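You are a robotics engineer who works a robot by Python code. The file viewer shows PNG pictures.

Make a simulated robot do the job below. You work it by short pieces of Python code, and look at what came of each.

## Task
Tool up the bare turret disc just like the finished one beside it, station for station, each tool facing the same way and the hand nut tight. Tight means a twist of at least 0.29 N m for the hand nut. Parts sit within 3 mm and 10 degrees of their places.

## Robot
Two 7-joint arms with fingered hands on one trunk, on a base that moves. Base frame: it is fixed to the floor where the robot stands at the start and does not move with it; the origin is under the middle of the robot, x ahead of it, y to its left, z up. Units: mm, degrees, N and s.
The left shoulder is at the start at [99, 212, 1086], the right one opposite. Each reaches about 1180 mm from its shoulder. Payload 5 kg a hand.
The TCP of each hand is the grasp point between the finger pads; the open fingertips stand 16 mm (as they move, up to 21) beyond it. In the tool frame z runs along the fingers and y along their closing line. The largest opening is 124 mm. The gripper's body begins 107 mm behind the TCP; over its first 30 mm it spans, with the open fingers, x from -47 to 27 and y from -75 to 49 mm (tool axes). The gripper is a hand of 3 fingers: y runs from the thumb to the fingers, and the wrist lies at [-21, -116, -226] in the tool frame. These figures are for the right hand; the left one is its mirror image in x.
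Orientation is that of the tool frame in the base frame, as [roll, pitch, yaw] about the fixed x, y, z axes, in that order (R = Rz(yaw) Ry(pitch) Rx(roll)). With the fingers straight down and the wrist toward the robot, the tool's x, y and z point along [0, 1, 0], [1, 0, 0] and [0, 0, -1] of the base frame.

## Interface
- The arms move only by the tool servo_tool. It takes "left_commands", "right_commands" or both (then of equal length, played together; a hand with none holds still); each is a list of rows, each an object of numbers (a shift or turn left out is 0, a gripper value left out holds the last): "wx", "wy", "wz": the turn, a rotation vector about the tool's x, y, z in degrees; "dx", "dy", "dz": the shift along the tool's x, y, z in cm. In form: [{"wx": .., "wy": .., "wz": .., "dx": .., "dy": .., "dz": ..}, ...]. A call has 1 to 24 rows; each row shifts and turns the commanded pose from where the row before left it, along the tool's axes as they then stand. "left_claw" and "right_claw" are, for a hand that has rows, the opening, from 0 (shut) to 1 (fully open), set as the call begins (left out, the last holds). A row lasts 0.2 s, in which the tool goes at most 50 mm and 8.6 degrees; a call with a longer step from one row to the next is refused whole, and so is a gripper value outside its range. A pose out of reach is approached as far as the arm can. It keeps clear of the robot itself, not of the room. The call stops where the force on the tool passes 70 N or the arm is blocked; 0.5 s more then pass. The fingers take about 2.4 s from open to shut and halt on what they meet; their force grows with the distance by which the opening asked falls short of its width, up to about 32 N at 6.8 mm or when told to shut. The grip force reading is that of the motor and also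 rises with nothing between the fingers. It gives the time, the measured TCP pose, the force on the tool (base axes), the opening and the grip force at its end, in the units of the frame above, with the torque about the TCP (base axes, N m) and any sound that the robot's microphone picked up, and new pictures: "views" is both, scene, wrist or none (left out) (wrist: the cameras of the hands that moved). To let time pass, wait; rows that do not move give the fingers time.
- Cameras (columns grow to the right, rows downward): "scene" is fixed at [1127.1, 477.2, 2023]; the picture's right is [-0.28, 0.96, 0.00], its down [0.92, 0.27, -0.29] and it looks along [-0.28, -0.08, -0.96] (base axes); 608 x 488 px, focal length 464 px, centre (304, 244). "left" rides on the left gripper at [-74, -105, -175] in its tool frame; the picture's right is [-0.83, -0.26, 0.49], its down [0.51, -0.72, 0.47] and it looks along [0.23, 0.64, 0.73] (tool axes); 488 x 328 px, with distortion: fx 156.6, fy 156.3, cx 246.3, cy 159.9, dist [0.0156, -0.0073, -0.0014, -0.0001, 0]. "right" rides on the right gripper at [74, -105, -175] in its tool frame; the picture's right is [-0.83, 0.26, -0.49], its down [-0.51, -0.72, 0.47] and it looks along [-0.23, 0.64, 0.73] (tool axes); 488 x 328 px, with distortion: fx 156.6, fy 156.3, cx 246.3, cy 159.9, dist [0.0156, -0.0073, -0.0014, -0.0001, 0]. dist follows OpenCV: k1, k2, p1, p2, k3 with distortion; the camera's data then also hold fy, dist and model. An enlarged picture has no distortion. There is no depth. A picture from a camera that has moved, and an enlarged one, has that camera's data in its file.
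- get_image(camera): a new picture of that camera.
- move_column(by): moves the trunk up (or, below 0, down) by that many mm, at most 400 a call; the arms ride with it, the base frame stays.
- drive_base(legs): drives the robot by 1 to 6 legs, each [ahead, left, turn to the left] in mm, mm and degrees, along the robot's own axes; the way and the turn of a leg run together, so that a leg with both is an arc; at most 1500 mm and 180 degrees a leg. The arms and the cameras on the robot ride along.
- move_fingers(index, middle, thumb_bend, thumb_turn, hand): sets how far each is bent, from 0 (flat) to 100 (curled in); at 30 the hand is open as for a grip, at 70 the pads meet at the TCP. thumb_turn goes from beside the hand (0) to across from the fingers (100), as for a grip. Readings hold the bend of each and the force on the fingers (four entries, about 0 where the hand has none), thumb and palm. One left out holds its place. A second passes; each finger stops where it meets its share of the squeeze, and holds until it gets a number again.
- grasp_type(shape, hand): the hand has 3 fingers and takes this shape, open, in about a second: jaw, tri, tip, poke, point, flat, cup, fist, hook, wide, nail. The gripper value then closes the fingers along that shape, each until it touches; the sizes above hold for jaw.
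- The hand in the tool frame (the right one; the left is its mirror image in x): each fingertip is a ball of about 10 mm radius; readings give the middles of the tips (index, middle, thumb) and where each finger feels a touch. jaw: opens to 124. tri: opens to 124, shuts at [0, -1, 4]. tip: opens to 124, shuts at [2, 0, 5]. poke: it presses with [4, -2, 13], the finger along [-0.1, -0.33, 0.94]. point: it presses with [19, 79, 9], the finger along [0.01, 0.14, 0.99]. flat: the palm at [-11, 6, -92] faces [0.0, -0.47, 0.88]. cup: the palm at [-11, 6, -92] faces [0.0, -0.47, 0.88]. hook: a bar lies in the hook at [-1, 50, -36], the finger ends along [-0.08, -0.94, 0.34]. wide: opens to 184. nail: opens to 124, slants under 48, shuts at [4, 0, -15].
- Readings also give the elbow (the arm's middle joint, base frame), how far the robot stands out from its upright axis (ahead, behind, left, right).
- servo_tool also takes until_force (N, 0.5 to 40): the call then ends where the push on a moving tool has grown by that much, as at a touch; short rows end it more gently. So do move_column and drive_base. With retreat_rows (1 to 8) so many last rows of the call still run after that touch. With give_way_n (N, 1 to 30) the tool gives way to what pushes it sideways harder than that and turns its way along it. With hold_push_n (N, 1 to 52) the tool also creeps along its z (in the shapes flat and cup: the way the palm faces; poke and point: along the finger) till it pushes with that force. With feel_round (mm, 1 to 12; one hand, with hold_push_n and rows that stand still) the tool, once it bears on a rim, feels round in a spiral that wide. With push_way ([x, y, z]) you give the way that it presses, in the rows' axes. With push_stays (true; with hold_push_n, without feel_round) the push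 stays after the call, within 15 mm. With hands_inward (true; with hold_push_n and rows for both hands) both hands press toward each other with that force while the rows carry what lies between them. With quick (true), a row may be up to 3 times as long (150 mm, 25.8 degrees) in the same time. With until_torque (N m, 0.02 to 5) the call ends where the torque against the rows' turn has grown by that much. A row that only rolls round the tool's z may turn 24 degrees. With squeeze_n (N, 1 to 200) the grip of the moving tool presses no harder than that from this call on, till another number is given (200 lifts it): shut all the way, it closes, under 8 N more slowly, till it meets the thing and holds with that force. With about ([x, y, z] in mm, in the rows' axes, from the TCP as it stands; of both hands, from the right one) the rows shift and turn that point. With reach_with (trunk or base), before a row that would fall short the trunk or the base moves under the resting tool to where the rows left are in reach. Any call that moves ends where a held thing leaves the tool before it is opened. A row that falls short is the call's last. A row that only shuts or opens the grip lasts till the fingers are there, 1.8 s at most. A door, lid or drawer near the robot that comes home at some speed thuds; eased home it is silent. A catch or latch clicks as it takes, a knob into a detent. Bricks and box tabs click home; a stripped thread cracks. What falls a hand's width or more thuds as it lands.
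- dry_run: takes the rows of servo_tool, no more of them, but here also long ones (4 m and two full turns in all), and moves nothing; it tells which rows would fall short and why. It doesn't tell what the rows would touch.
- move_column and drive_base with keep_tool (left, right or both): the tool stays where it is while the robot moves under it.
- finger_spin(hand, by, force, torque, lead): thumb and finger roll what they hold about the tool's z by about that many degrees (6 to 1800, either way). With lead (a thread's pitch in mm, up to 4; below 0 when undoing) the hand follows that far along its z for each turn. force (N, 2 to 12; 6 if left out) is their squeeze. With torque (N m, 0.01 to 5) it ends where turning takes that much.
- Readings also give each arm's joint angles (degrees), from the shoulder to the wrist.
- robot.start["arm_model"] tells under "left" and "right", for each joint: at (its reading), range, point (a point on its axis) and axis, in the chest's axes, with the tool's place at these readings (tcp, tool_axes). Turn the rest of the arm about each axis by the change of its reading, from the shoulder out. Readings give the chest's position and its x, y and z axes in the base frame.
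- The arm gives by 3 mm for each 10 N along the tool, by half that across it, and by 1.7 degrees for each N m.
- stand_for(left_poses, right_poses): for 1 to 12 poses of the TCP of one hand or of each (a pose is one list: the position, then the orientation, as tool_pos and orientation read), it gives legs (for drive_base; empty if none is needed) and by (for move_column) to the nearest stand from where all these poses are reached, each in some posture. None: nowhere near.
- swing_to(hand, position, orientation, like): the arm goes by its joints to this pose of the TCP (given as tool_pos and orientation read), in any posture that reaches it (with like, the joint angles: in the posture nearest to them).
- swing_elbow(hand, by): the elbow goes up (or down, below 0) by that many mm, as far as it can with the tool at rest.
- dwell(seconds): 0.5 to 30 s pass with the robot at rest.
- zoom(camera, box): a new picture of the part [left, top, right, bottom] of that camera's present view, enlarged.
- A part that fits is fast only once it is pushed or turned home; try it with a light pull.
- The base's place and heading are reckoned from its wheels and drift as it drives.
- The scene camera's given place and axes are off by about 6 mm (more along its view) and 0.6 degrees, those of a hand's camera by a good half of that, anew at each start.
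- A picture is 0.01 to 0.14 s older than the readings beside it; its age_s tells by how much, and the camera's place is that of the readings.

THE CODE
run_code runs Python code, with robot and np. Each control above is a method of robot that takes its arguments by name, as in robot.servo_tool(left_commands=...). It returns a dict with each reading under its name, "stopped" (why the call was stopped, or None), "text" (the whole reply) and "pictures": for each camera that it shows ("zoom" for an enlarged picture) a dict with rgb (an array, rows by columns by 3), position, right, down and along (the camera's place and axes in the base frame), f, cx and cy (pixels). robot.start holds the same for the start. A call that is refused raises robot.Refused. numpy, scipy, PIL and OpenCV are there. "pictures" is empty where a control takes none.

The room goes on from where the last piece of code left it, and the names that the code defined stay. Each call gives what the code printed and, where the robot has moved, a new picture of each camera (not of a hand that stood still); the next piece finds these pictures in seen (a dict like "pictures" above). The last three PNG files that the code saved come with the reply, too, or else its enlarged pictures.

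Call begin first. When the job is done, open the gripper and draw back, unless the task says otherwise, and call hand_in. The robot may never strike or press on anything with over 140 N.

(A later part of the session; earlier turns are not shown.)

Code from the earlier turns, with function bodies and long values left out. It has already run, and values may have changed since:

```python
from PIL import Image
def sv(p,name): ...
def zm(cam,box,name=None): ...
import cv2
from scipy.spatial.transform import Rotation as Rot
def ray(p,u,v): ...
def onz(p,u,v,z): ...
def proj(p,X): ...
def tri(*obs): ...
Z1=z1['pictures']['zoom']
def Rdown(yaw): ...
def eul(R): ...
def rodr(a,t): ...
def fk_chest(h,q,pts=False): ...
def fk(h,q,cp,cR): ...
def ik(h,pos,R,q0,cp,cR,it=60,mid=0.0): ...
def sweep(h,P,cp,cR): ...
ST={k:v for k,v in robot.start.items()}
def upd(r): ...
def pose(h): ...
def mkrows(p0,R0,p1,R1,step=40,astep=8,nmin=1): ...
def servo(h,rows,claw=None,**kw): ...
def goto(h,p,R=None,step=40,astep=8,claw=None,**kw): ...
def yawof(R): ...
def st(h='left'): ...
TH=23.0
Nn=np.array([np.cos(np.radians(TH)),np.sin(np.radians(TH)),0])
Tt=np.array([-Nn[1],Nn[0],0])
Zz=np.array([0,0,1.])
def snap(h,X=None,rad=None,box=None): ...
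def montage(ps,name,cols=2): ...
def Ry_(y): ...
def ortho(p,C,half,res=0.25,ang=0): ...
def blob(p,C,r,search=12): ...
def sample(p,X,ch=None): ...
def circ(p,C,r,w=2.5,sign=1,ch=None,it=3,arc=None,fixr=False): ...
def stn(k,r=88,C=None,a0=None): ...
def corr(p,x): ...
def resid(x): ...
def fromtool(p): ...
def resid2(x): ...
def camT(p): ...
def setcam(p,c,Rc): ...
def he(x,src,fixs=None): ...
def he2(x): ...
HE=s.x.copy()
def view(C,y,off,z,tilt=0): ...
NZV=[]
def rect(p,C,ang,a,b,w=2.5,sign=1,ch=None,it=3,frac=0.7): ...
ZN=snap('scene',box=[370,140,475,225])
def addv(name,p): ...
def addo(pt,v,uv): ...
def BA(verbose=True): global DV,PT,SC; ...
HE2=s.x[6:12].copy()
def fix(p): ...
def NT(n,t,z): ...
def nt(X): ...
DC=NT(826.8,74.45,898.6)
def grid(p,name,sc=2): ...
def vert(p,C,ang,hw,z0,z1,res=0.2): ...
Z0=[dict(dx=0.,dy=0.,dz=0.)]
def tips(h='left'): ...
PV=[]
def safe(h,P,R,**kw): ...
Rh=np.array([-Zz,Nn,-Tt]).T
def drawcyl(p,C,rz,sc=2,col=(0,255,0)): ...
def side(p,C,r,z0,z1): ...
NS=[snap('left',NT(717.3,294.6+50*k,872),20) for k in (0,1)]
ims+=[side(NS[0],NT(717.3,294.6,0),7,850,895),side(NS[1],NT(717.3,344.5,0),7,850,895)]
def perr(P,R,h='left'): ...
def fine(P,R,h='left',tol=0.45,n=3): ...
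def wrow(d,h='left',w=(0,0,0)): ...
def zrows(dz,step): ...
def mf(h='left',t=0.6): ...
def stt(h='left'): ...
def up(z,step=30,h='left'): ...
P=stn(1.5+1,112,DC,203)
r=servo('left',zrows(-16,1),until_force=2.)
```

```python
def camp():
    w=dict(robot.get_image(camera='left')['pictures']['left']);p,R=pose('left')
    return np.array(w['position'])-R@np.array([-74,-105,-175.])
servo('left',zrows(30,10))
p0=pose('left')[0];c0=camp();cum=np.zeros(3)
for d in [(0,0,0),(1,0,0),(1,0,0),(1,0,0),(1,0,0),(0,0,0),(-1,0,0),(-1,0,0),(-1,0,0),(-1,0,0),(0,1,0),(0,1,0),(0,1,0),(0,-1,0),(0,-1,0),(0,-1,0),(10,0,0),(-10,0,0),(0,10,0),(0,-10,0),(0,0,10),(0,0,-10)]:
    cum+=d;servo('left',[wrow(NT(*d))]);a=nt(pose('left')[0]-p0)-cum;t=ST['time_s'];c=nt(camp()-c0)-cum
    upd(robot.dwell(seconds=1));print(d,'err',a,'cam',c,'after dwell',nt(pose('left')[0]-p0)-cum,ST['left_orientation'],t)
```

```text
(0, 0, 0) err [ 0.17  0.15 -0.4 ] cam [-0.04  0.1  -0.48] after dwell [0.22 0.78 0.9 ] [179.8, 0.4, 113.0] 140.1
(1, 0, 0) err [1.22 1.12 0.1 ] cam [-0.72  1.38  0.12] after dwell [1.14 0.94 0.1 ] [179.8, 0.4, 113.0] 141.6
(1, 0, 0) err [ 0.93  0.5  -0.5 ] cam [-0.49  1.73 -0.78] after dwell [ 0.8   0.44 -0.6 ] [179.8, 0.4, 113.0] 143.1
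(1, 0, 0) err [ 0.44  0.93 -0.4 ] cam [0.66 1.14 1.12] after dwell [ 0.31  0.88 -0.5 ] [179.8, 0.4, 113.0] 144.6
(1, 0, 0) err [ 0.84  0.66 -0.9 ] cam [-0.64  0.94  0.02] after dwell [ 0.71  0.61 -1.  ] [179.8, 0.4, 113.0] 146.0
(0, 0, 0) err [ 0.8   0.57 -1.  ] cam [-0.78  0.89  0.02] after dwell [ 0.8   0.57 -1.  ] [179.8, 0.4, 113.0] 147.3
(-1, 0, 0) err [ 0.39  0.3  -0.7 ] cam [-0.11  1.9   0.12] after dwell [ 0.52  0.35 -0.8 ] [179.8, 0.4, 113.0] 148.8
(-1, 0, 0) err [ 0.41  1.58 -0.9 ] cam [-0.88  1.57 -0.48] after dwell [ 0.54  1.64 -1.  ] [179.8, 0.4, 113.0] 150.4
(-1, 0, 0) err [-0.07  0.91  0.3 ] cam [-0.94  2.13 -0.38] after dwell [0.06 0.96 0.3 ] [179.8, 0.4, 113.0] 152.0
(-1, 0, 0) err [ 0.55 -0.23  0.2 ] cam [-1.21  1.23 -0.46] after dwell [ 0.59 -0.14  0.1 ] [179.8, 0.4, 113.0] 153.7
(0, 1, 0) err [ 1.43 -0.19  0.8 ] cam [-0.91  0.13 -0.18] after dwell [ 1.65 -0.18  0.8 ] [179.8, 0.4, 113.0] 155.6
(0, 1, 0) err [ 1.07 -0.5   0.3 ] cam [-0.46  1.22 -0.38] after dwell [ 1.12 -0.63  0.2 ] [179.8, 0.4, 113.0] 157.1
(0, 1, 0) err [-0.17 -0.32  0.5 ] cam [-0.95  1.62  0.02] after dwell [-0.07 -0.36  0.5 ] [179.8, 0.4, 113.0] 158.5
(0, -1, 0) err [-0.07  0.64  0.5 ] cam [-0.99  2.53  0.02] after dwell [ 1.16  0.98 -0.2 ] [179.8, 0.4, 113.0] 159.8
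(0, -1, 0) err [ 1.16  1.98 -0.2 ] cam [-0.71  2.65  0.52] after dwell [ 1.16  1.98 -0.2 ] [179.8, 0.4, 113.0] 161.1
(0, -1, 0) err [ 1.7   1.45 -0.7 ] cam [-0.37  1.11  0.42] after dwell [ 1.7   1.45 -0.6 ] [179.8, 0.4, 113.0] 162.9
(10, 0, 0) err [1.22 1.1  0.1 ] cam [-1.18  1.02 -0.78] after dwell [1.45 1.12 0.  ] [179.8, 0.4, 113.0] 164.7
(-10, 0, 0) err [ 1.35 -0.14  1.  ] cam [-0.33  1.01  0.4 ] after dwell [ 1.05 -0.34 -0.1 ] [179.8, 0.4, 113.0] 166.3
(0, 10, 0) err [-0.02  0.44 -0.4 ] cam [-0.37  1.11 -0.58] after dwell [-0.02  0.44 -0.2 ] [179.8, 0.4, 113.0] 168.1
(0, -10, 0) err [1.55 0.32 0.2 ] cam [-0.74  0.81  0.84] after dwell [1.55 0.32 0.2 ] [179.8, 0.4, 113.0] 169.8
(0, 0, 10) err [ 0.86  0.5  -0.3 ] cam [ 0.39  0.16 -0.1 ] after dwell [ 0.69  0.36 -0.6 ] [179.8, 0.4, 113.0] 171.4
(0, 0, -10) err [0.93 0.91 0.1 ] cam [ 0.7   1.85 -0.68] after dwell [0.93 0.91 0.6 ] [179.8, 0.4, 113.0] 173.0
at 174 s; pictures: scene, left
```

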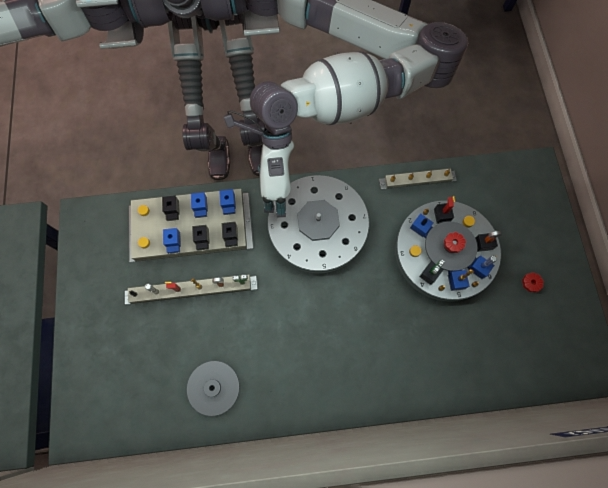

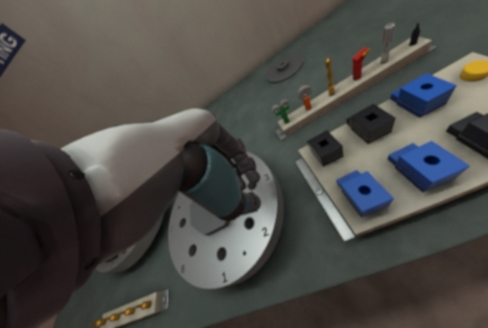

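```python
def rawpose(h):
    return np.array(ST[h+'_tool_pos'],float),Rot.from_euler('xyz',ST[h+'_orientation'],degrees=True).as_matrix()
def skew(a): return np.array([[0,-a[2],a[1]],[a[2],0,-a[0]],[-a[1],a[0],0]])
KF={}
def kreset(h):
    p,R=rawpose(h);KF[h]=dict(p=p,R=R,P=np.diag([.55**2]*3+[np.radians(.15)**2]*3),lp=p.copy(),lR=R.copy())
kreset('left');kreset('right')
def kupdate(h):
    k=KF[h];p,R=rawpose(h)
    usep=np.abs(p-k['lp']).max()>0.35; user=np.degrees(Rot.from_matrix(R@k['lR'].T).magnitude())>0.12
    idx=([0,1,2] if usep else [])+([3,4,5] if user else [])
    if usep:k['lp']=p.copy()
    if user:k['lR']=R.copy()
    y=np.r_[p-k['p'],Rot.from_matrix(R@k['R'].T).as_rotvec()];k['inn']=y
    if np.abs(y[:3]).max()>4 or np.degrees(np.abs(y[3:]).max())>1.0:
        print('filter reset',y[:3],np.degrees(y[3:]));kreset(h);return
    if not idx:return
    F=np.linalg.norm(ST[h+'_wrist_force'])
    H=np.eye(6)[idx];Rm=np.diag(np.array([.55**2+(0.2*max(0,F-2))**2]*3+[np.radians(.13)**2]*3)[idx])
    K=k['P']@H.T@np.linalg.inv(H@k['P']@H.T+Rm);dx=K@y[idx];k['P']=(np.eye(6)-K@H)@k['P']
    k['p']=k['p']+dx[:3];k['R']=Rot.from_rotvec(dx[3:]).as_matrix()@k['R']
def pose(h): return KF[h]['p'].copy(),KF[h]['R'].copy()
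def servo(h,rows,claw=None,quiet=False,**kw):
    a={h+'_commands':rows}
    if claw is not None:a[h+'_claw']=float(claw)
    r=upd(robot.servo_tool(**a,**kw));k=KF[h]
    if r['stopped'] and not quiet: print('STOPPED:',r['stopped'])
    for key in r:
        if 'sound' in key or 'heard' in key: print('SOUND',key,r[key])
    p,R=k['p'].copy(),k['R'].copy();ang=0
    for w in rows:
        p=p+R@np.array([w.get('dx',0),w.get('dy',0),w.get('dz',0)])*10
        rv=np.radians([w.get('wx',0),w.get('wy',0),w.get('wz',0)]);ang+=np.linalg.norm(rv)
        R=R@Rot.from_rotvec(rv).as_matrix()
    D=p-k['p'];L=np.linalg.norm(D)
    free=any(x in kw for x in('give_way_n','feel_round','about'))
    if free or (r['stopped'] and ang>0.01):
        kreset(h);return r
    Q=np.diag([0.03**2+(0.003*L)**2+(0.5*ang)**2]*3+[np.radians(0.0004*L)**2+(0.002*ang)**2]*3)
    if r['stopped'] or 'hold_push_n' in kw:
        u=D/L if (L>0.01 and 'hold_push_n' not in kw) else R[:,2]
        p=p+u*((rawpose(h)[0]-p)@u);D=p-k['p'];Q[:3,:3]+=np.outer(u,u)*1.0
    Fm=np.eye(6);Fm[:3,3:]=-skew(D);k['P']=Fm@k['P']@Fm.T+Q;k['p'],k['R']=p,R
    kupdate(h);return r
def snap(h,X=None,rad=None,box=None,_old=snap):
    p=_old(h,X,rad,box)
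    if h!='scene': p['kf']=pose(h);p['tool']=rawpose(h)
    return p
def camk(p):   # camera from the filtered pose
    q=dict(p);q['tool']=p['kf'];return corr(corr(fromtool(q),HE[:6]),HE2)
def discoff(p,ks=range(1,9)):
    q=camk(p);o=[]
    for k in ks:
        X=stn(k,88,DC,203);uv=proj(q,X)
        if not(15<uv[0]<470 and 15<uv[1]<312):continue
        C_,r,e=circ(q,X,9.7,3)
        if e<0.13 and 9.3<r<10.2:o.append(nt(C_-X)[:2])
    return np.array(o)
def fine(P,R,h='left',n=3):
    for i in range(n):
        goto(h,np.array(P)+[0,0,(n-1-i)*1.0],R)
    return perr(P,R,h)
for y in (0,-45,0,40,-100):
    R=Ry_(y);P=DC+R[:,0]*110;P[2]=1000
    safe('left',P,R,claw=0.3);print('inn',KF['left']['inn'][:3],np.degrees(KF['left']['inn'][3:]));e=fine(P,R,n=4)
    o=discoff(snap('left',DC,115));print(y,e[0],len(o),o.mean(0) if len(o) else None,o.std(0) if len(o) else None)
```

```text
inn [-0.6   1.96  0.8 ] [0.09 0.04 0.5 ]
0 [ 0.02  0.24 -0.09] 8 [ 0.53 -0.44] [0.12 0.1 ]
inn [-0.09 -1.48 -1.7 ] [-0.13 -0.05 -0.4 ]
-45 [-0.07  0.13  0.09] 8 [-0.05  1.06] [0.34 0.47]
inn [-1.3   0.56  1.1 ] [ 0.25 -0.33  0.4 ]
0 [0. 0. 0.] 8 [0.18 0.  ] [0.24 0.25]
inn [ 0.73 -0.93  2.8 ] [-0.04  0.36 -0.1 ]
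40 [ 0.27  0.15 -0.  ] 8 [1.69 0.49] [0.16 0.12]
inn [ 1.64 -2.03  1.2 ] [-0.08 -0.12 -0.3 ]
-100 [0. 0. 0.] 0 None None
at 195 s; pictures: scene, left, 402_zoom.png, 410_zoom.png, 418_zoom.png
```

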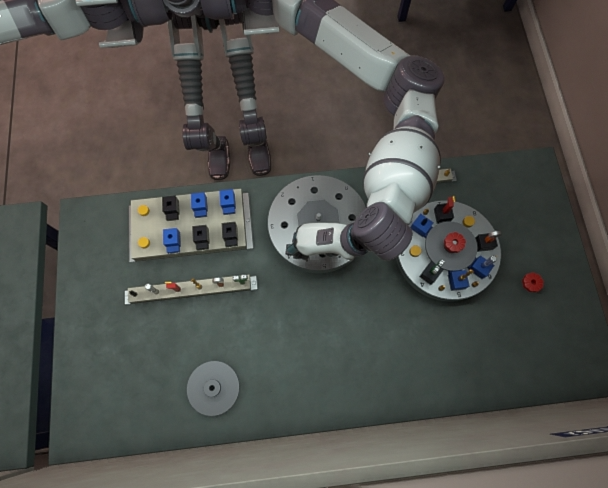

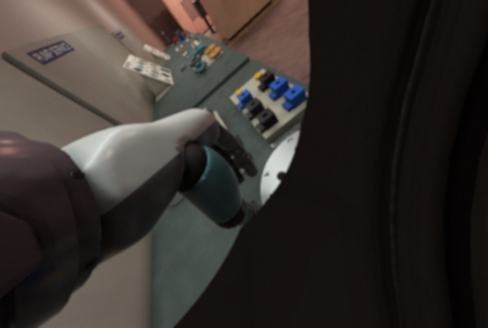

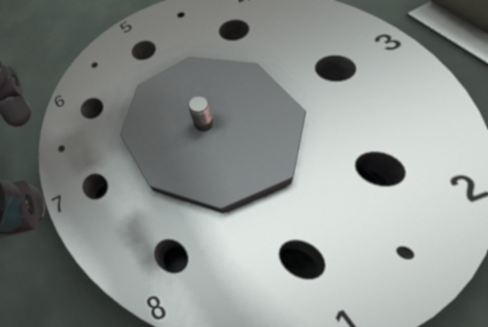

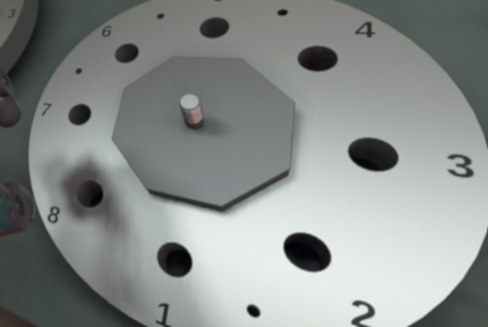

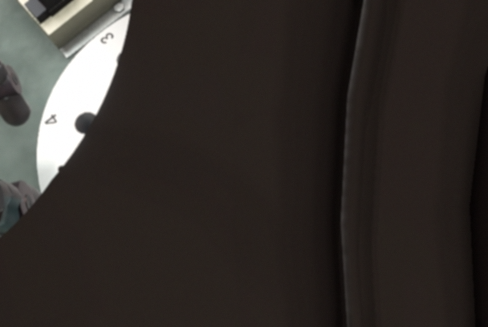

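```python
import inspect
def servo(h,rows,claw=None,quiet=False,**kw):
    a={h+'_commands':rows}
    if claw is not None:a[h+'_claw']=float(claw)
    r=upd(robot.servo_tool(**a,**kw));k=KF[h]
    if r['stopped'] and not quiet: print('STOPPED:',r['stopped'])
    for key in r:
        if 'sound' in key or 'heard' in key: print('SOUND',key,r[key])
    p,R=k['p'].copy(),k['R'].copy();ang=0
    for w in rows:
        p=p+R@np.array([w.get('dx',0),w.get('dy',0),w.get('dz',0)])*10
        rv=np.radians([w.get('wx',0),w.get('wy',0),w.get('wz',0)]);ang+=np.linalg.norm(rv)
        R=R@Rot.from_rotvec(rv).as_matrix()
    D=p-k['p'];L=np.linalg.norm(D)
    free=any(x in kw for x in('give_way_n','feel_round','about'))
    if free or (r['stopped'] and ang>0.01):
        kreset(h);return r
    Q=np.diag([0.04**2+min(1.5,0.012*L+2*ang)**2]*3+[np.radians(min(0.35,0.002*L+0.5*ang))**2]*3)
    if r['stopped'] or 'hold_push_n' in kw:
        u=D/L if (L>0.01 and 'hold_push_n' not in kw) else R[:,2]
        p=p+u*((rawpose(h)[0]-p)@u);D=p-k['p'];Q[:3,:3]+=np.outer(u,u)*1.0
    Fm=np.eye(6);Fm[:3,3:]=-skew(D);k['P']=Fm@k['P']@Fm.T+Q;k['p'],k['R']=p,R
    kupdate(h);return r
def armclear(h='left'):
    e=np.array(ST[h+'_elbow']);p,R=pose(h);w=p+R@np.array([21 if h=='left' else -21,-116,-226.])
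    S=e+np.linspace(0,1,30)[:,None]*(w-e);best=1e9
    for c,z in ((NT(930,395,0),1015),):
        for k,top in ((1,990),(2,972),(4,995),(5,1016),(6,1003),(7,993)):
            X=stn(k,88,c,207);X[2]=top;best=min(best,np.linalg.norm(S-X,axis=1).min())
    return round(best)
print('rack corner',[nt(tri((fix(ZN),*a),(fix(NZV[0]),*b),(fix(NZV[2]),*c))[0]) for a,b,c in [((95,204),(438,157),(355,50)),((107,263),(411,94),(301,17))]])
print('ref centre',nt(onz(fix(Z1),303,233,950)), armclear())
up(1050);safe('left',NT(717.3,294.6,1050),Ry_(0),claw=0.21);stt();tips()
goto('left',NT(717.3,294.6,915),Ry_(0));fine(NT(717.3,294.6,905),Ry_(0));stt();st()
a=snap('left',NT(717.3,294.6,875),45)
```

```text
rack corner [array([701.37, 279.85, 856.89]), array([733.02, 279.58, 858.94])]
ref centre [936.82 393.35 950.  ] 221
ntz [ 715.28  296.16 1051.08] yaw 0.2 tilt [-0.09 -0.26] F [ 0.35  0.07 -0.3 ] M [-0.03  0.02 -0.02] open 25.7 gf 0.1 t 198.9
tri open 25.7 gf 0.1 tips [[-12.4, 22.2, 4.7], [12.2, 23.3, 5.6], [0.3, -23.6, 4.2]] bend [61.0, 61.0, 61.0, 100.0] ff [0.0, 0.0, 0.0, 0.0, 0.0, 0.0]
ntz [716.93 294.69 904.87] yaw -0.0 tilt [-0.  0.] F [-0.2  0.3  0.7] M [0.04 0.01 0.  ] open 25.7 gf 0.0 t 203.0
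left pos [544.8  551.39 904.87] yaw 23.0 z [-0.0, -0.0, -1.0] F [-0.3, 0.2, 0.7] M [0.03, 0.02, 0.0] open 25.7 gf 0.0 q [118.0, 99.2, -77.3, 125.7, 75.6, -60.5, 31.6] elb [-16.0, 520.7, 1101.9] t 203.0
at 203 s; pictures: scene, left, 428_zoom.png
```

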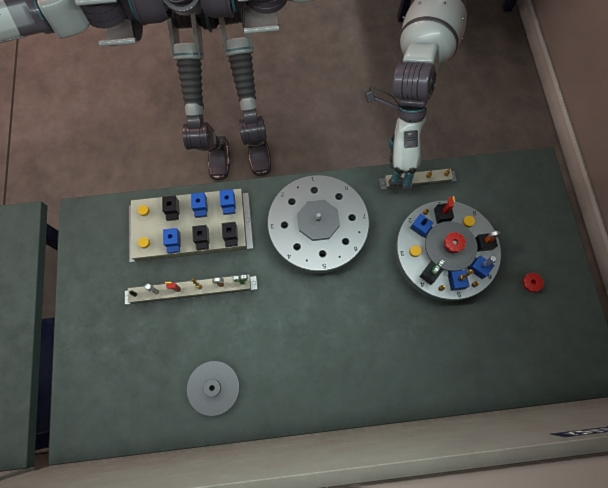

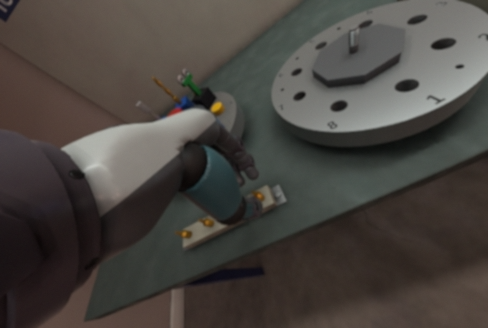

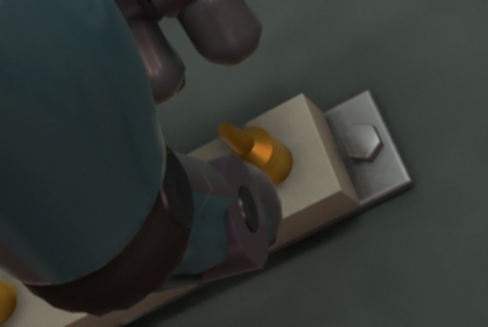

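```python
up(915);goto('left',NT(741,319.6,915));goto('left',NT(741,319.6,884),step=10)
r=servo('left',zrows(-14,1),until_force=1.5,quiet=True);print(r['stopped'],ST.get('left_touch'));stt();print(rawpose('left')[0],mf())
up(915,10);goto('left',NT(717.3-2.5,294.6,915),Ry_(0));stt()
```

```text
stopped in row 9 (left hand): the force on the tool changed by as much as was asked; the commanded pose now lies on the row's line, as far along as the tool got [None, None, [-3.9, -21.0, 17.0]]
ntz [740.53 319.58 877.3 ] yaw 0.0 tilt [-0.13  0.  ] F [ 0.2 -0.3  0.1] M [ 0.    0.01 -0.01] open 25.7 gf 0.0 t 207.8
[556.7 582.6 877.3] [-0.17 -0.04  0.02]
ntz [714.93 294.73 915.  ] yaw -0.0 tilt [-0. -0.] F [ 0.35  0.07 -0.4 ] M [-0.01 -0.01  0.03] open 25.7 gf 0.1 t 210.6
at 211 s; pictures: scene, left
```

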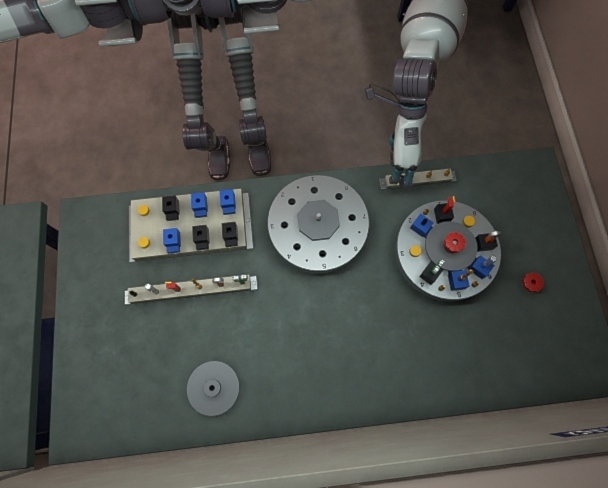

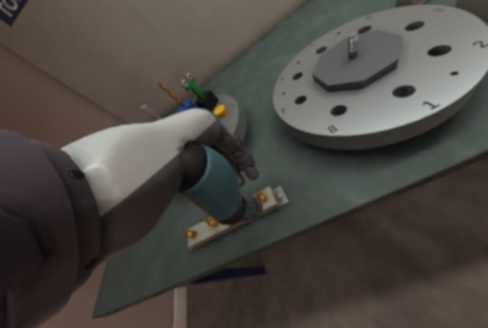

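```python
R=Ry_(0);P=NT(717.3-2.5,294.6,877.2)
goto('left',P+[0,0,12],R,step=15);fine(P,R,n=4);stt();print(mf())
r=servo('left',Z0*4,0.0,squeeze_n=8);stt();tips();print(ST.get('left_touch'),nt(mf()))
a=snap('left',NT(717.3,294.6,875),35)
```

```text
ntz [714.8 294.6 877.2] yaw 0.0 tilt [ 0. -0.] F [0.62 0.17 0.2 ] M [ 0.02  0.02 -0.01] open 25.7 gf 0.0 t 213.3
[-0.05  0.33 -0.13]
ntz [714.77 294.42 877.56] yaw 0.0 tilt [-0.   -0.01] F [-0.22 -0.01  0.1 ] M [-0.01  0.03 -0.01] open 0.5 gf 6.7 t 216.2
tri open 0.5 gf 6.7 tips [[-13.1, 5.8, 5.1], [13.4, 11.1, 5.4], [-0.2, -11.8, 2.9]] bend [71.0, 69.0, 69.0, 100.0] ff [3.3, 5.1, 0.0, 0.1, 5.3, 0.1]
[[-4.7, 2.6, 5.2], [6.3, 7.7, 5.4], [0.7, -4.0, 3.6]] [0.15 0.05 0.63]
at 217 s; pictures: scene, left, 447_zoom.png
```

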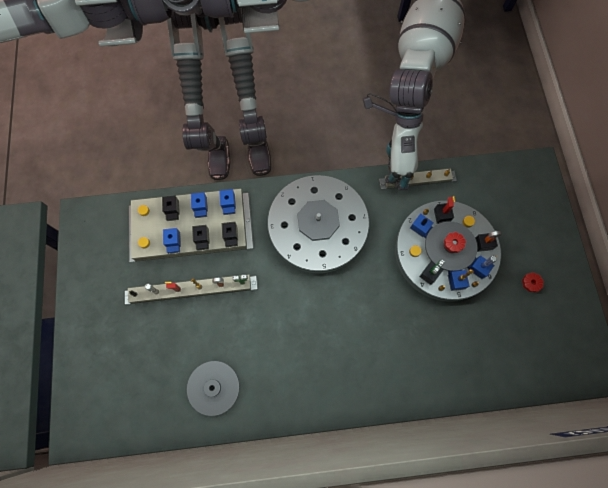

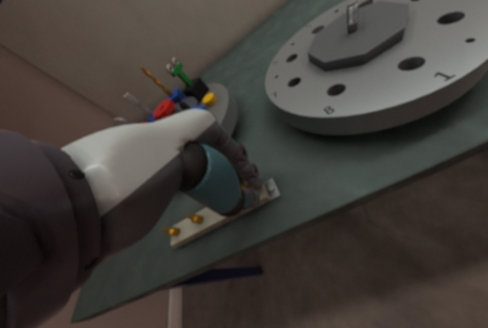

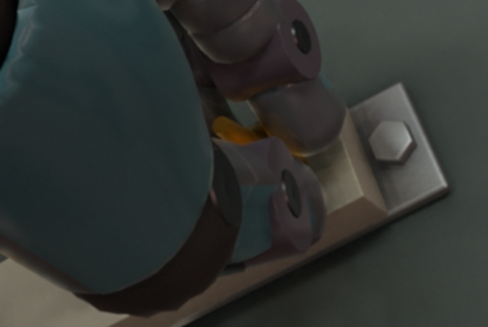

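```python
pg,Rg=pose('left');OFF=Rg.T@(NT(717.3,294.6,860.3)-pg);print('nozzle seat in tool',OFF)
for i in range(4):
    servo('left',zrows(8,2),until_force=6);stt();print(ST.get('left_touch'),ST['left_finger forces'])
servo('left',zrows(30,10));tips()
p,R=pose('left');a=snap('left',p+R@[0,2,25],25);b=snap('left',NT(717.3,294.6,858),25);montage([a,b],'m.png')
```

```text
nozzle seat in tool [ 0.18  2.53 17.26]
ntz [715.12 294.49 885.6 ] yaw 0.0 tilt [-0.   -0.01] F [ 0.21  0.24 -0.2 ] M [-0.01  0.01 -0.02] open 0.0 gf 7.9 t 218.0
[[-5.5, 4.0, 4.6], [5.7, 7.2, 4.9], [1.5, -4.4, 3.9]] [4.8, 7.6, 0.0, 0.1, 7.3, 0.1]
ntz [715.22 294.37 893.58] yaw 0.0 tilt [-0.01 -0.01] F [ 0.16 -1.15  0.2 ] M [-0.   -0.03  0.02] open 0.0 gf 8.3 t 219.1
[[-4.5, 4.3, 4.9], [5.9, 6.7, 5.3], [1.4, -4.1, 3.7]] [4.7, 7.7, 0.0, 0.1, 7.3, 0.1]
ntz [715.1  294.46 901.48] yaw 0.0 tilt [ 0.   -0.01] F [0.3 0.2 0.5] M [-0.    0.04 -0.01] open 0.0 gf 7.6 t 220.4
[[-4.7, 4.6, 5.5], [6.0, 6.7, 4.8], [1.3, -3.8, 4.3]] [4.8, 7.6, 0.1, 0.1, 7.2, 0.0]
ntz [714.87 294.56 909.43] yaw 0.0 tilt [ 0.03 -0.03] F [-0.37  0.92 -0.2 ] M [-0.02  0.03 -0.02] open 0.0 gf 8.0 t 221.7
[[-4.8, 4.1, 4.9], [6.3, 7.3, 4.8], [0.5, -4.0, 4.1]] [4.9, 7.7, 0.0, 0.0, 7.3, 0.1]
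tri open 2.0 gf 7.6 tips [[-12.3, 5.1, 5.3], [12.4, 9.9, 4.5], [0.0, -12.1, 2.8]] bend [70.0, 70.0, 68.0, 100.0] ff [4.4, 7.4, 0.0, 0.0, 7.0, 0.0]
at 223 s; pictures: scene, left, m.png
```

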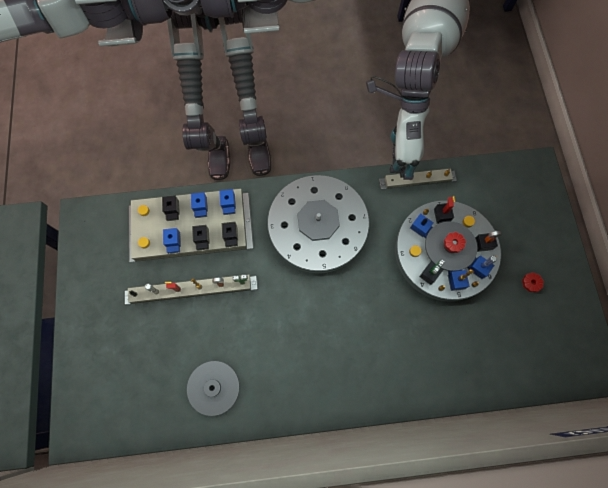

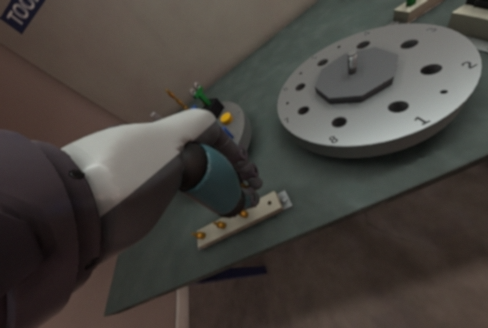

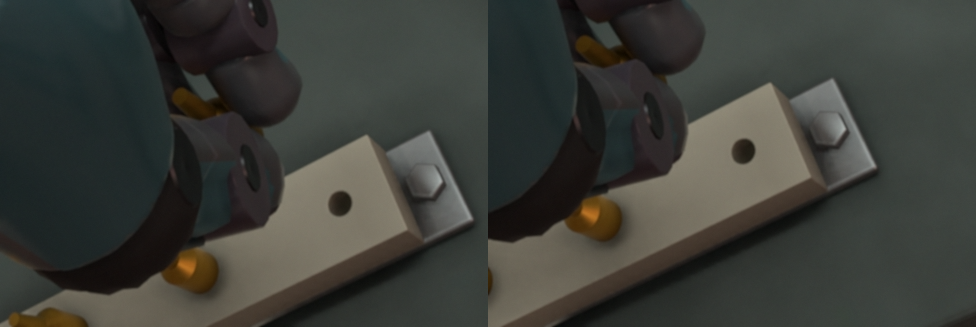

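```python
ZD=900.8
def hole(a): 
    X=stn(1+a,108.85,DC,203);X[2]=ZD;return X
up(990);R=Ry_(0);H=hole(0.5);P=H-R@OFF
safe('left',P+[0,0,70],R);goto('left',P+[0,0,32],R);fine(P+[0,0,24],R,n=5);stt()
a=snap('left',H+[0,0,10],25);q=camk(a);C_,r,e=circ(q,H-[0,0,2.2],3,1.5);print('hole seen',nt(C_-H),r,e)
r=servo('left',zrows(-24,1),until_force=1.5,quiet=True);print(r['stopped']);stt();print('height above seat',pose('left')[0][2]-P[2],nt(mf()),ST.get('left_touch'))
b=snap('left',H+[0,0,10],25);montage([a,b],'m.png')
```

```text
ntz [723.61  32.78 942.21] yaw 0.0 tilt [-0.  0.] F [0.52 0.97 0.4 ] M [ 0.    0.   -0.01] open 0.2 gf 7.9 t 230.8
hole seen [-1.37 -0.53 -2.2 ] 2.971962179556584 0.11842074437889782
stopped in row 16 (left hand): the force on the tool changed by as much as was asked; the commanded pose now lies on the row's line, as far along as the tool got
ntz [723.99  32.71 930.  ] yaw 0.0 tilt [0.01 0.  ] F [-0.95  0.84 -0.7 ] M [ 0.01 -0.01  0.01] open 0.3 gf 8.5 t 234.5
height above seat 11.94203613493039 [-0.56 -0.6  -0.1 ] [[-4.6, 3.9, 5.1], [5.7, 7.1, 4.7], [0.6, -2.6, 4.2]]
at 235 s; pictures: scene, left, m.png
```

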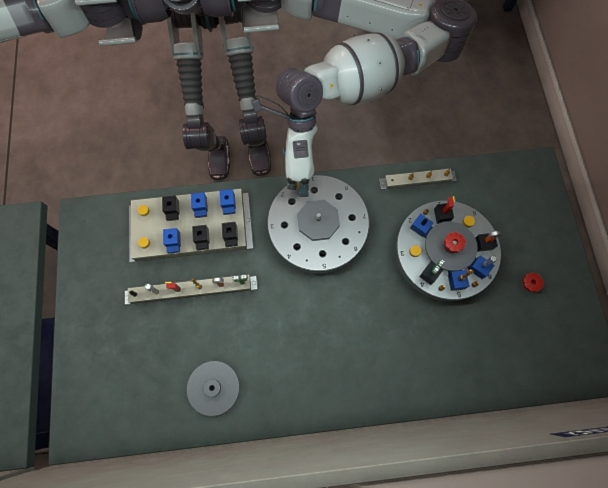

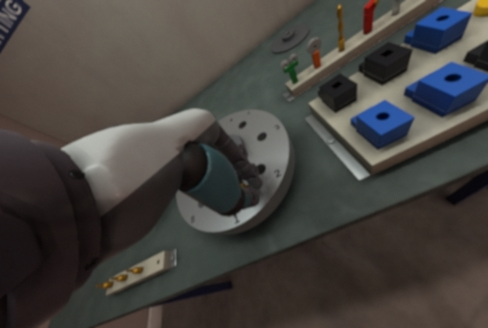

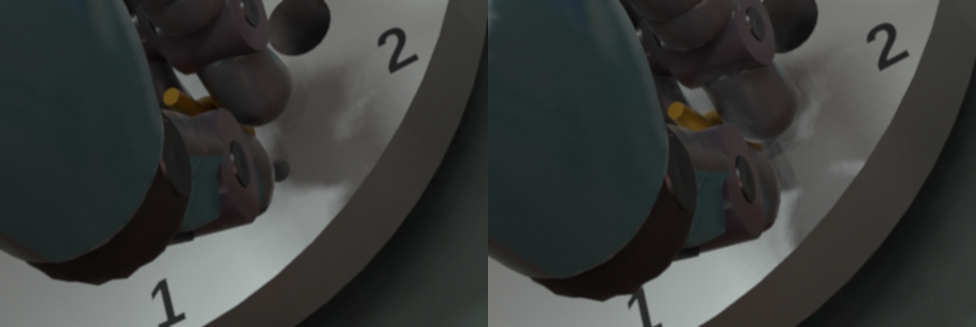

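```python
servo('left',[wrow([0,0,2])]);servo('left',[wrow(NT(-0.9,-0.6,0))]);stt()
r=servo('left',zrows(-8,0.5),until_force=2.5,quiet=True);print(r['stopped']);stt();print('height above seat',pose('left')[0][2]-P[2],nt(mf()),ST.get('left_touch'))
```

```text
ntz [723.39  31.78 931.66] yaw 0.0 tilt [ 0.01 -0.  ] F [ 0.5 -0.1 -0.9] M [ 0.01  0.01 -0.02] open 0.7 gf 5.2 t 236.2
stopped in row 15 (left hand): the force on the tool changed by as much as was asked; the commanded pose now lies on the row's line, as far along as the tool got
ntz [723.28  31.64 926.5 ] yaw 0.0 tilt [ 0.01 -0.01] F [-0.21  0.52  0.1 ] M [ 0.05 -0.03  0.04] open 1.1 gf 8.2 t 239.7
height above seat 8.44205937669983 [0.19 0.44 0.12] [[-5.0, 3.5, 4.8], [5.9, 6.9, 8.1], [1.1, -3.7, 4.5]]
at 240 s; pictures: scene, left
```

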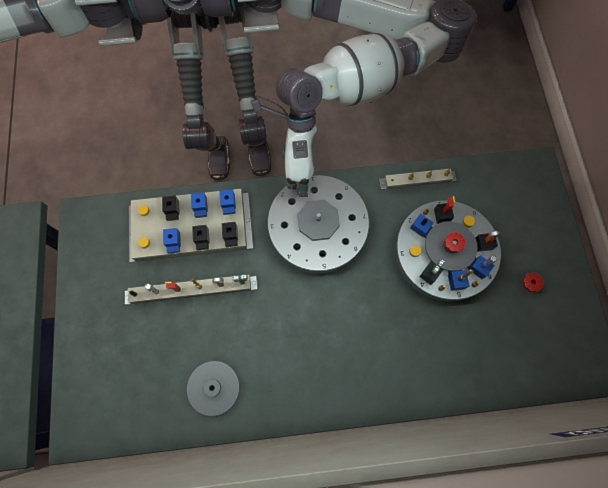

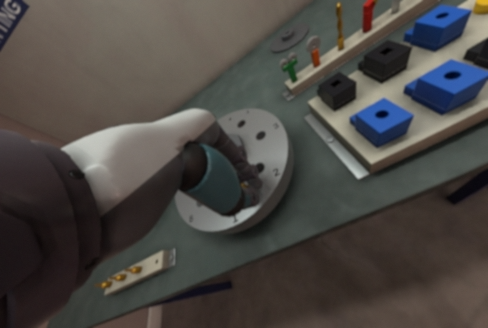

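```python
upd(robot.grasp_type(shape='fist',hand='right'));kreset('right')
Ro=np.array([Zz,Nn,Tt]).T
ok=safe('right',NT(560,-480,1130),Ry_(0)@Rot.from_euler('y',45,degrees=True).as_matrix());st('right')
if ok: ok=safe('right',NT(560,-300,1000),Ro);st('right')
print(nt(np.array(ST['right_elbow'])))
```

```text
right pos [ 702.38 -222.2  1130.89] yaw 23.1 z [-0.273, 0.647, -0.711] F [0.5, -0.1, 1.2] M [-0.01, 0.04, -0.02] open 0.1 gf 0.1 q [123.5, 108.9, -54.9, 141.6, 123.1, -53.8, 51.8] elb [432.8, -772.4, 1117.1] t 243.9
right hand would fall short: row 1, 2, 3 (row 1: joint 4 at its end (1 is at the shoulder); short by 51.0 mm and 11.0 degrees; the last pose is in reach with the trunk moved by 150.0 mm; with reach_with the robot looks for a place from which the rows are in reach)
right fingertips at the last pose, as now bent (base frame): [[653.0, -123.0, 1007.0], [652.0, -123.0, 986.0], [661.0, -69.0, 1027.0]]
right pos [ 702.38 -222.2  1130.89] yaw 23.1 z [-0.273, 0.647, -0.711] F [0.5, -0.1, 1.2] M [-0.01, 0.04, -0.02] open 0.1 gf 0.1 q [123.5, 108.9, -54.9, 141.6, 123.1, -53.8, 51.8] elb [432.8, -772.4, 1117.1] t 243.9
[  96.59 -880.11 1117.1 ]
at 244 s; pictures: scene, right
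```

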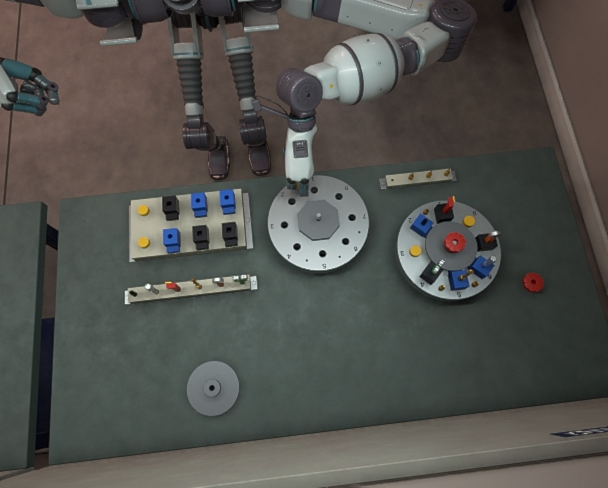

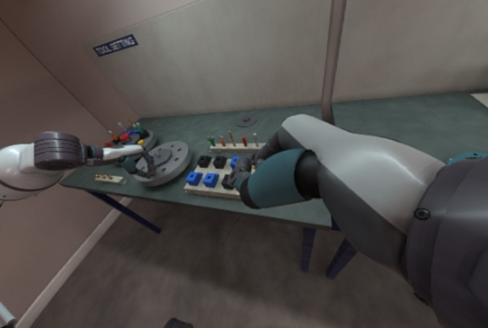

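```python
for Pw in (NT(720,-330,1090),NT(670,-130,1000),NT(605,-60,925)):
    ok=safe('right',Pw,Ro);st('right');print(nt(np.array(ST['right_elbow'])))
    if not ok:break
stt()
a=snap('right',H+[0,0,10],30)
```

```text
right pos [ 794.04  -21.43 1088.04] yaw 22.8 z [-0.388, 0.922, 0.005] F [0.7, -0.3, 0.1] M [-0.01, 0.01, 0.02] open 0.1 gf 0.0 q [109.9, 83.0, -77.1, 136.8, 108.9, 1.1, 67.6] elb [631.1, -693.7, 1075.2] t 246.2
[ 309.88 -885.14 1075.2 ]
filter reset [ 29.07 -35.32  21.  ] [ 0.16 -0.12  0.4 ]
right pos [ 696.6  106.8 1021. ] yaw 23.4 z [-0.397, 0.918, 0.002] F [0.0, 0.0, -0.6] M [0.03, -0.02, -0.03] open 0.1 gf 0.0 q [132.9, 60.5, -116.1, 143.2, 142.1, 33.1, 27.9] elb [765.2, -564.3, 1118.8] t 249.1
[ 483.88 -818.43 1118.8 ]
right hand would fall short: row 1, 2 (row 1: joint 4 at its end (1 is at the shoulder); short by 63.0 mm and 0.0 degrees; the last pose is in reach with the trunk moved by 50.0 mm; with reach_with the robot looks for a place from which the rows are in reach)
right fingertips at the last pose, as now bent (base frame): [[599.0, 114.0, 933.0], [598.0, 114.0, 912.0], [607.0, 168.0, 952.0]]
right pos [ 696.6  106.8 1021. ] yaw 23.4 z [-0.397, 0.918, 0.002] F [0.0, 0.0, -0.6] M [0.03, -0.02, -0.03] open 0.1 gf 0.0 q [132.9, 60.5, -116.1, 143.2, 142.1, 33.1, 27.9] elb [765.2, -564.3, 1118.8] t 249.1
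[ 483.88 -818.43 1118.8 ]
ntz [723.28  31.64 926.5 ] yaw 0.0 tilt [ 0.01 -0.01] F [-0.63  0.81 -0.2 ] M [ 0.05 -0.01  0.01] open 0.8 gf 7.8 t 249.1
at 249 s; pictures: scene, right, 491_zoom.png
```

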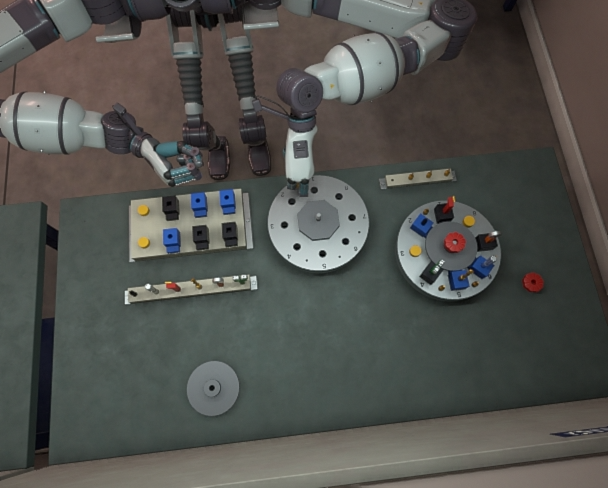

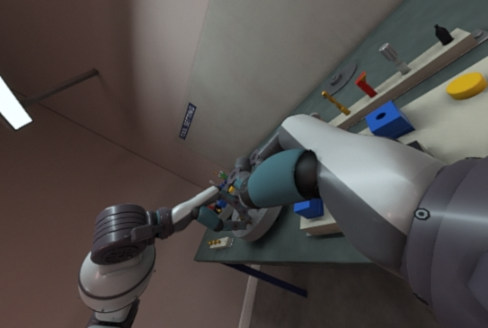

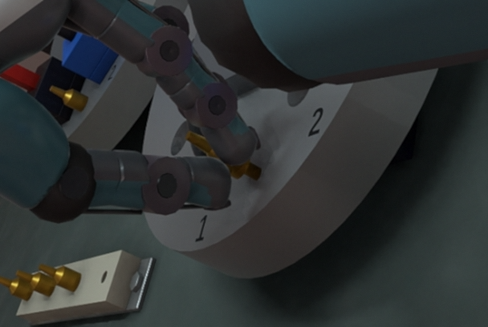

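```python
RHE=np.zeros(6)
_fixL=fix
def fix(p):
    if p.get('cam')=='right': return corr(p,RHE)
    return _fixL(p)
def facing(p,C,hw=25,up_=35,dn=15,res=0.1,marks=()):
    """upright picture on the plane through C that faces the camera"""
    q=fix(p) if 'fixed' not in p else p;d=np.array(C)-q['position'];d/=np.linalg.norm(d);ex=np.cross(d,Zz);ex/=np.linalg.norm(ex);ey=np.cross(ex,d)
    g=np.arange(-hw,hw,res);v=np.arange(up_,-dn,-res)
    uv=proj(q,np.array(C)+g[None,:,None]*ex+v[:,None,None]*ey).astype(np.float32)
    im=cv2.remap(q['rgb'],uv[...,0],uv[...,1],cv2.INTER_CUBIC)
    im=(255*(im/255.)**0.65).astype(np.uint8).copy()
    for X in marks:
        e=np.array(X)-q['position'];Y=q['position']+e*((np.array(C)-q['position'])@d)/(e@d)-C
        cv2.circle(im,(int((Y@ex+hw)/res),int((up_-Y@ey)/res)),2,(0,255,0),-1)
    return im
a=snap('right',H+[0,0,10],10);print(nt(a['position']),a['f'])
montage([facing(a,H,30,45,15,0.08,[H+[0,0,z] for z in range(0,40,10)])],'m.png',1)
```

```text
[ 578.2  -347.98 1094.6 ] 916.4
at 249 s; pictures: m.png
```

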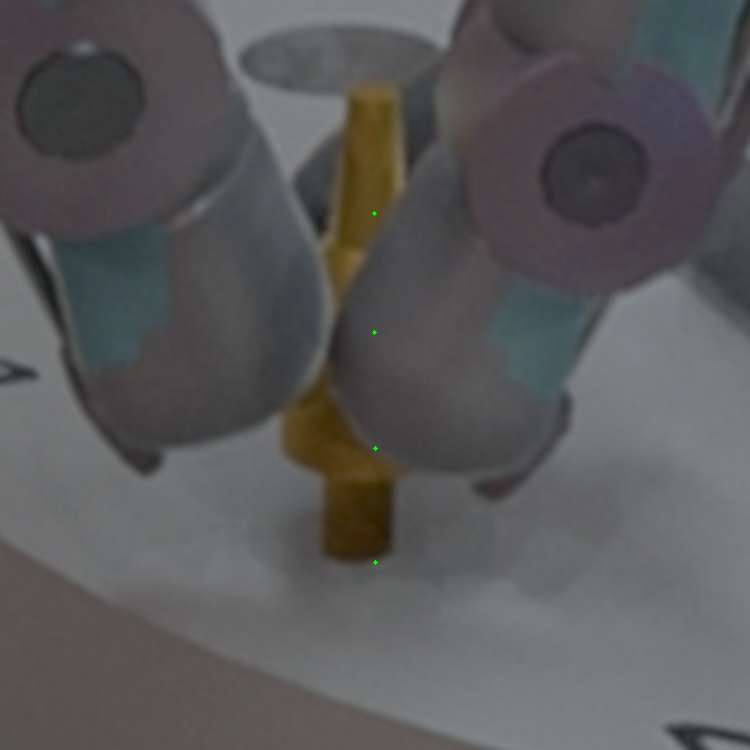

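```python
r=servo('left',Z0*10,hold_push_n=4);stt();print('height above seat',rawpose('left')[0][2]-P[2],nt(np.array(r['left_mean force'])),ST.get('left_touch'),ST['left_finger forces'])
print(r['text'].split('\n')[-1])
a=snap('right',H+[0,0,10],10)
montage([facing(a,H,30,45,15,0.08,[H+[0,0,z] for z in range(0,40,10)])],'m.png',1)
```

```text
ntz [723.25  31.69 925.9 ] yaw 0.0 tilt [ 0.   -0.12] F [-0.24  0.97  3.9 ] M [ 0.01 -0.    0.05] open 0.2 gf 7.9 t 251.2
height above seat 7.841986052464108 [0.37 0.62 2.95] [[-5.4, 4.7, 4.7], [6.1, 6.8, 5.9], [0.8, -2.7, 4.2]] [5.1, 9.2, 0.0, 0.0, 7.7, 0.0]
chest axes: [[0.7515, 0.3129, -0.5808], [-0.3843, 0.9232, 0.0], [0.5362, 0.2232, 0.8141]]
at 251 s; pictures: scene, m.png
```

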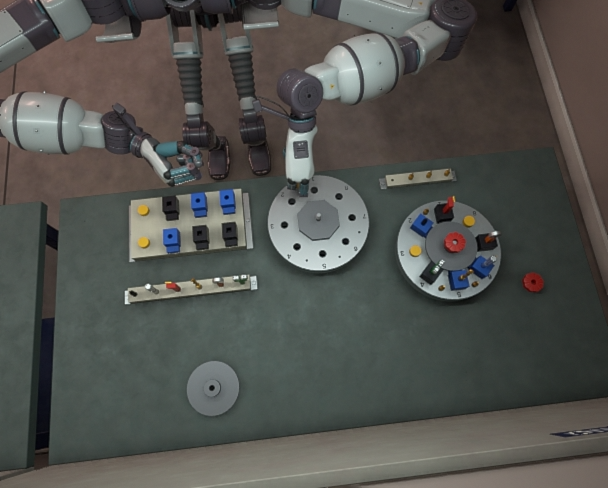

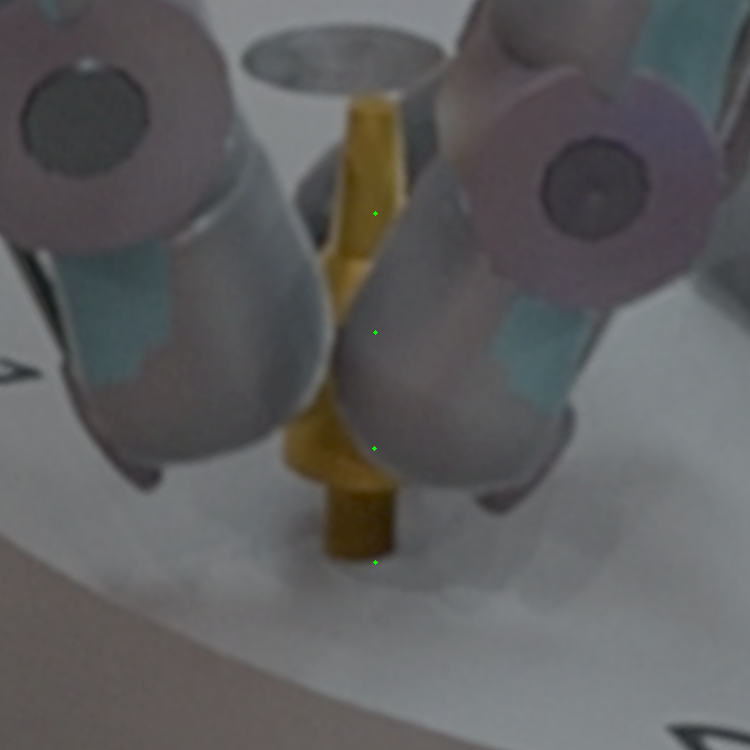

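```python
b=snap('left',H+[0,0,30],15)
q=camk(b)
im=cv2.resize(b['rgb'],None,fx=2,fy=2,interpolation=cv2.INTER_CUBIC);im=(255*(im/255.)**0.65).astype(np.uint8).copy()
for z in (0,7.5,21.5,30,37.5):
    u,v=proj(q,H+[0,0,z-2.2]);cv2.circle(im,(int(u*2),int(v*2)),2,(0,255,0),-1)
X=H+[0,0,35.3]
for d,c in((Nn,(255,0,0)),(Tt,(0,0,255))):
    u,v=proj(q,X+3*d);cv2.circle(im,(int(u*2),int(v*2)),2,c,-1)
Image.fromarray(im).save('m.png')
print(nt(mf()))
```

```text
[0.02 0.88 3.66]
at 252 s; pictures: scene, m.png
```

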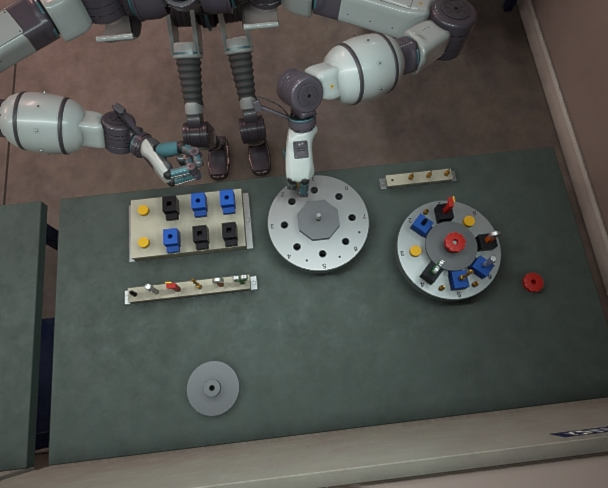

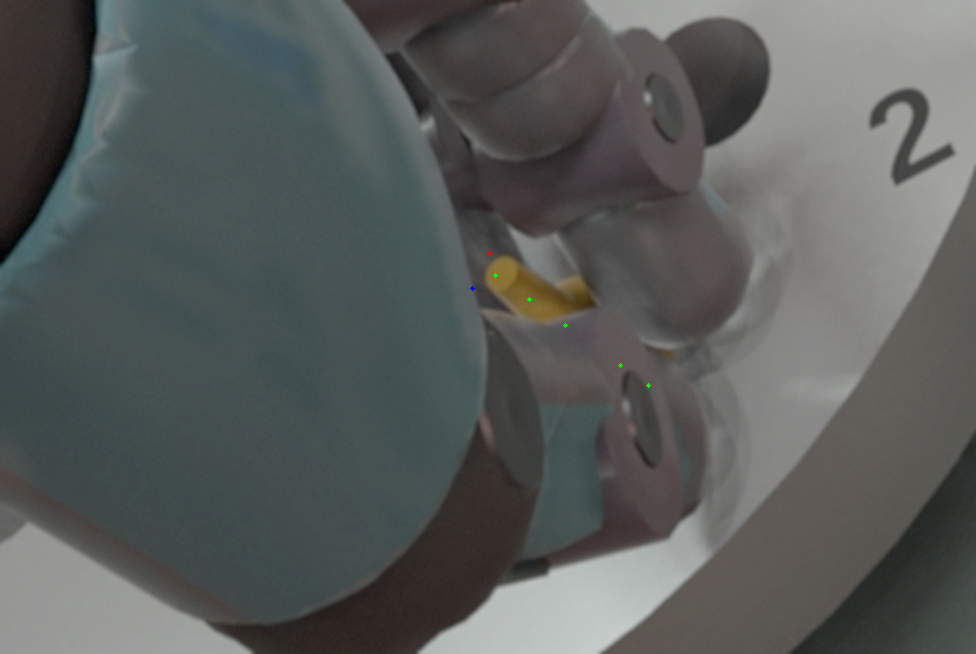

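```python
def rep(P=None):
    print('h %.1f'%(rawpose('left')[0][2]-P[2]) if P is not None else '', 'nt',nt(pose('left')[0])[:2],'F',nt(np.array(ST['left_mean force'])),'M',nt(np.array(ST['left_moment'])),ST.get('left_touch'),ST['left_finger forces'],ST['stopped'])
r=servo('left',[wrow(NT(-0.35,0.25,0))]*2+Z0*6,hold_push_n=4);rep(P)
r=servo('left',Z0*10,hold_push_n=7);rep(P)
a=snap('right',H+[0,0,10],10)
montage([facing(a,H,30,45,15,0.1,[H+[0,0,z] for z in range(0,40,10)])],'m.png',1)
```

```text
h 6.8 nt [722.68  32.09] F [1.08 0.24 2.82] M [ 0.02 -0.03 -0.01] [[-5.7, 3.8, 5.0], [6.0, 6.1, 6.0], [1.0, -3.5, 3.7]] [5.1, 8.7, 0.0, 0.0, 7.3, 0.0] None
h 4.1 nt [722.73  32.11] F [1.15 0.69 5.68] M [ 0.04 -0.07 -0.03] [[-6.0, 3.3, 5.8], [6.2, 6.9, 6.8], [-0.7, -2.3, 2.8]] [6.2, 10.0, 0.0, 0.0, 7.4, 0.1] None
at 256 s; pictures: scene, left, m.png
```

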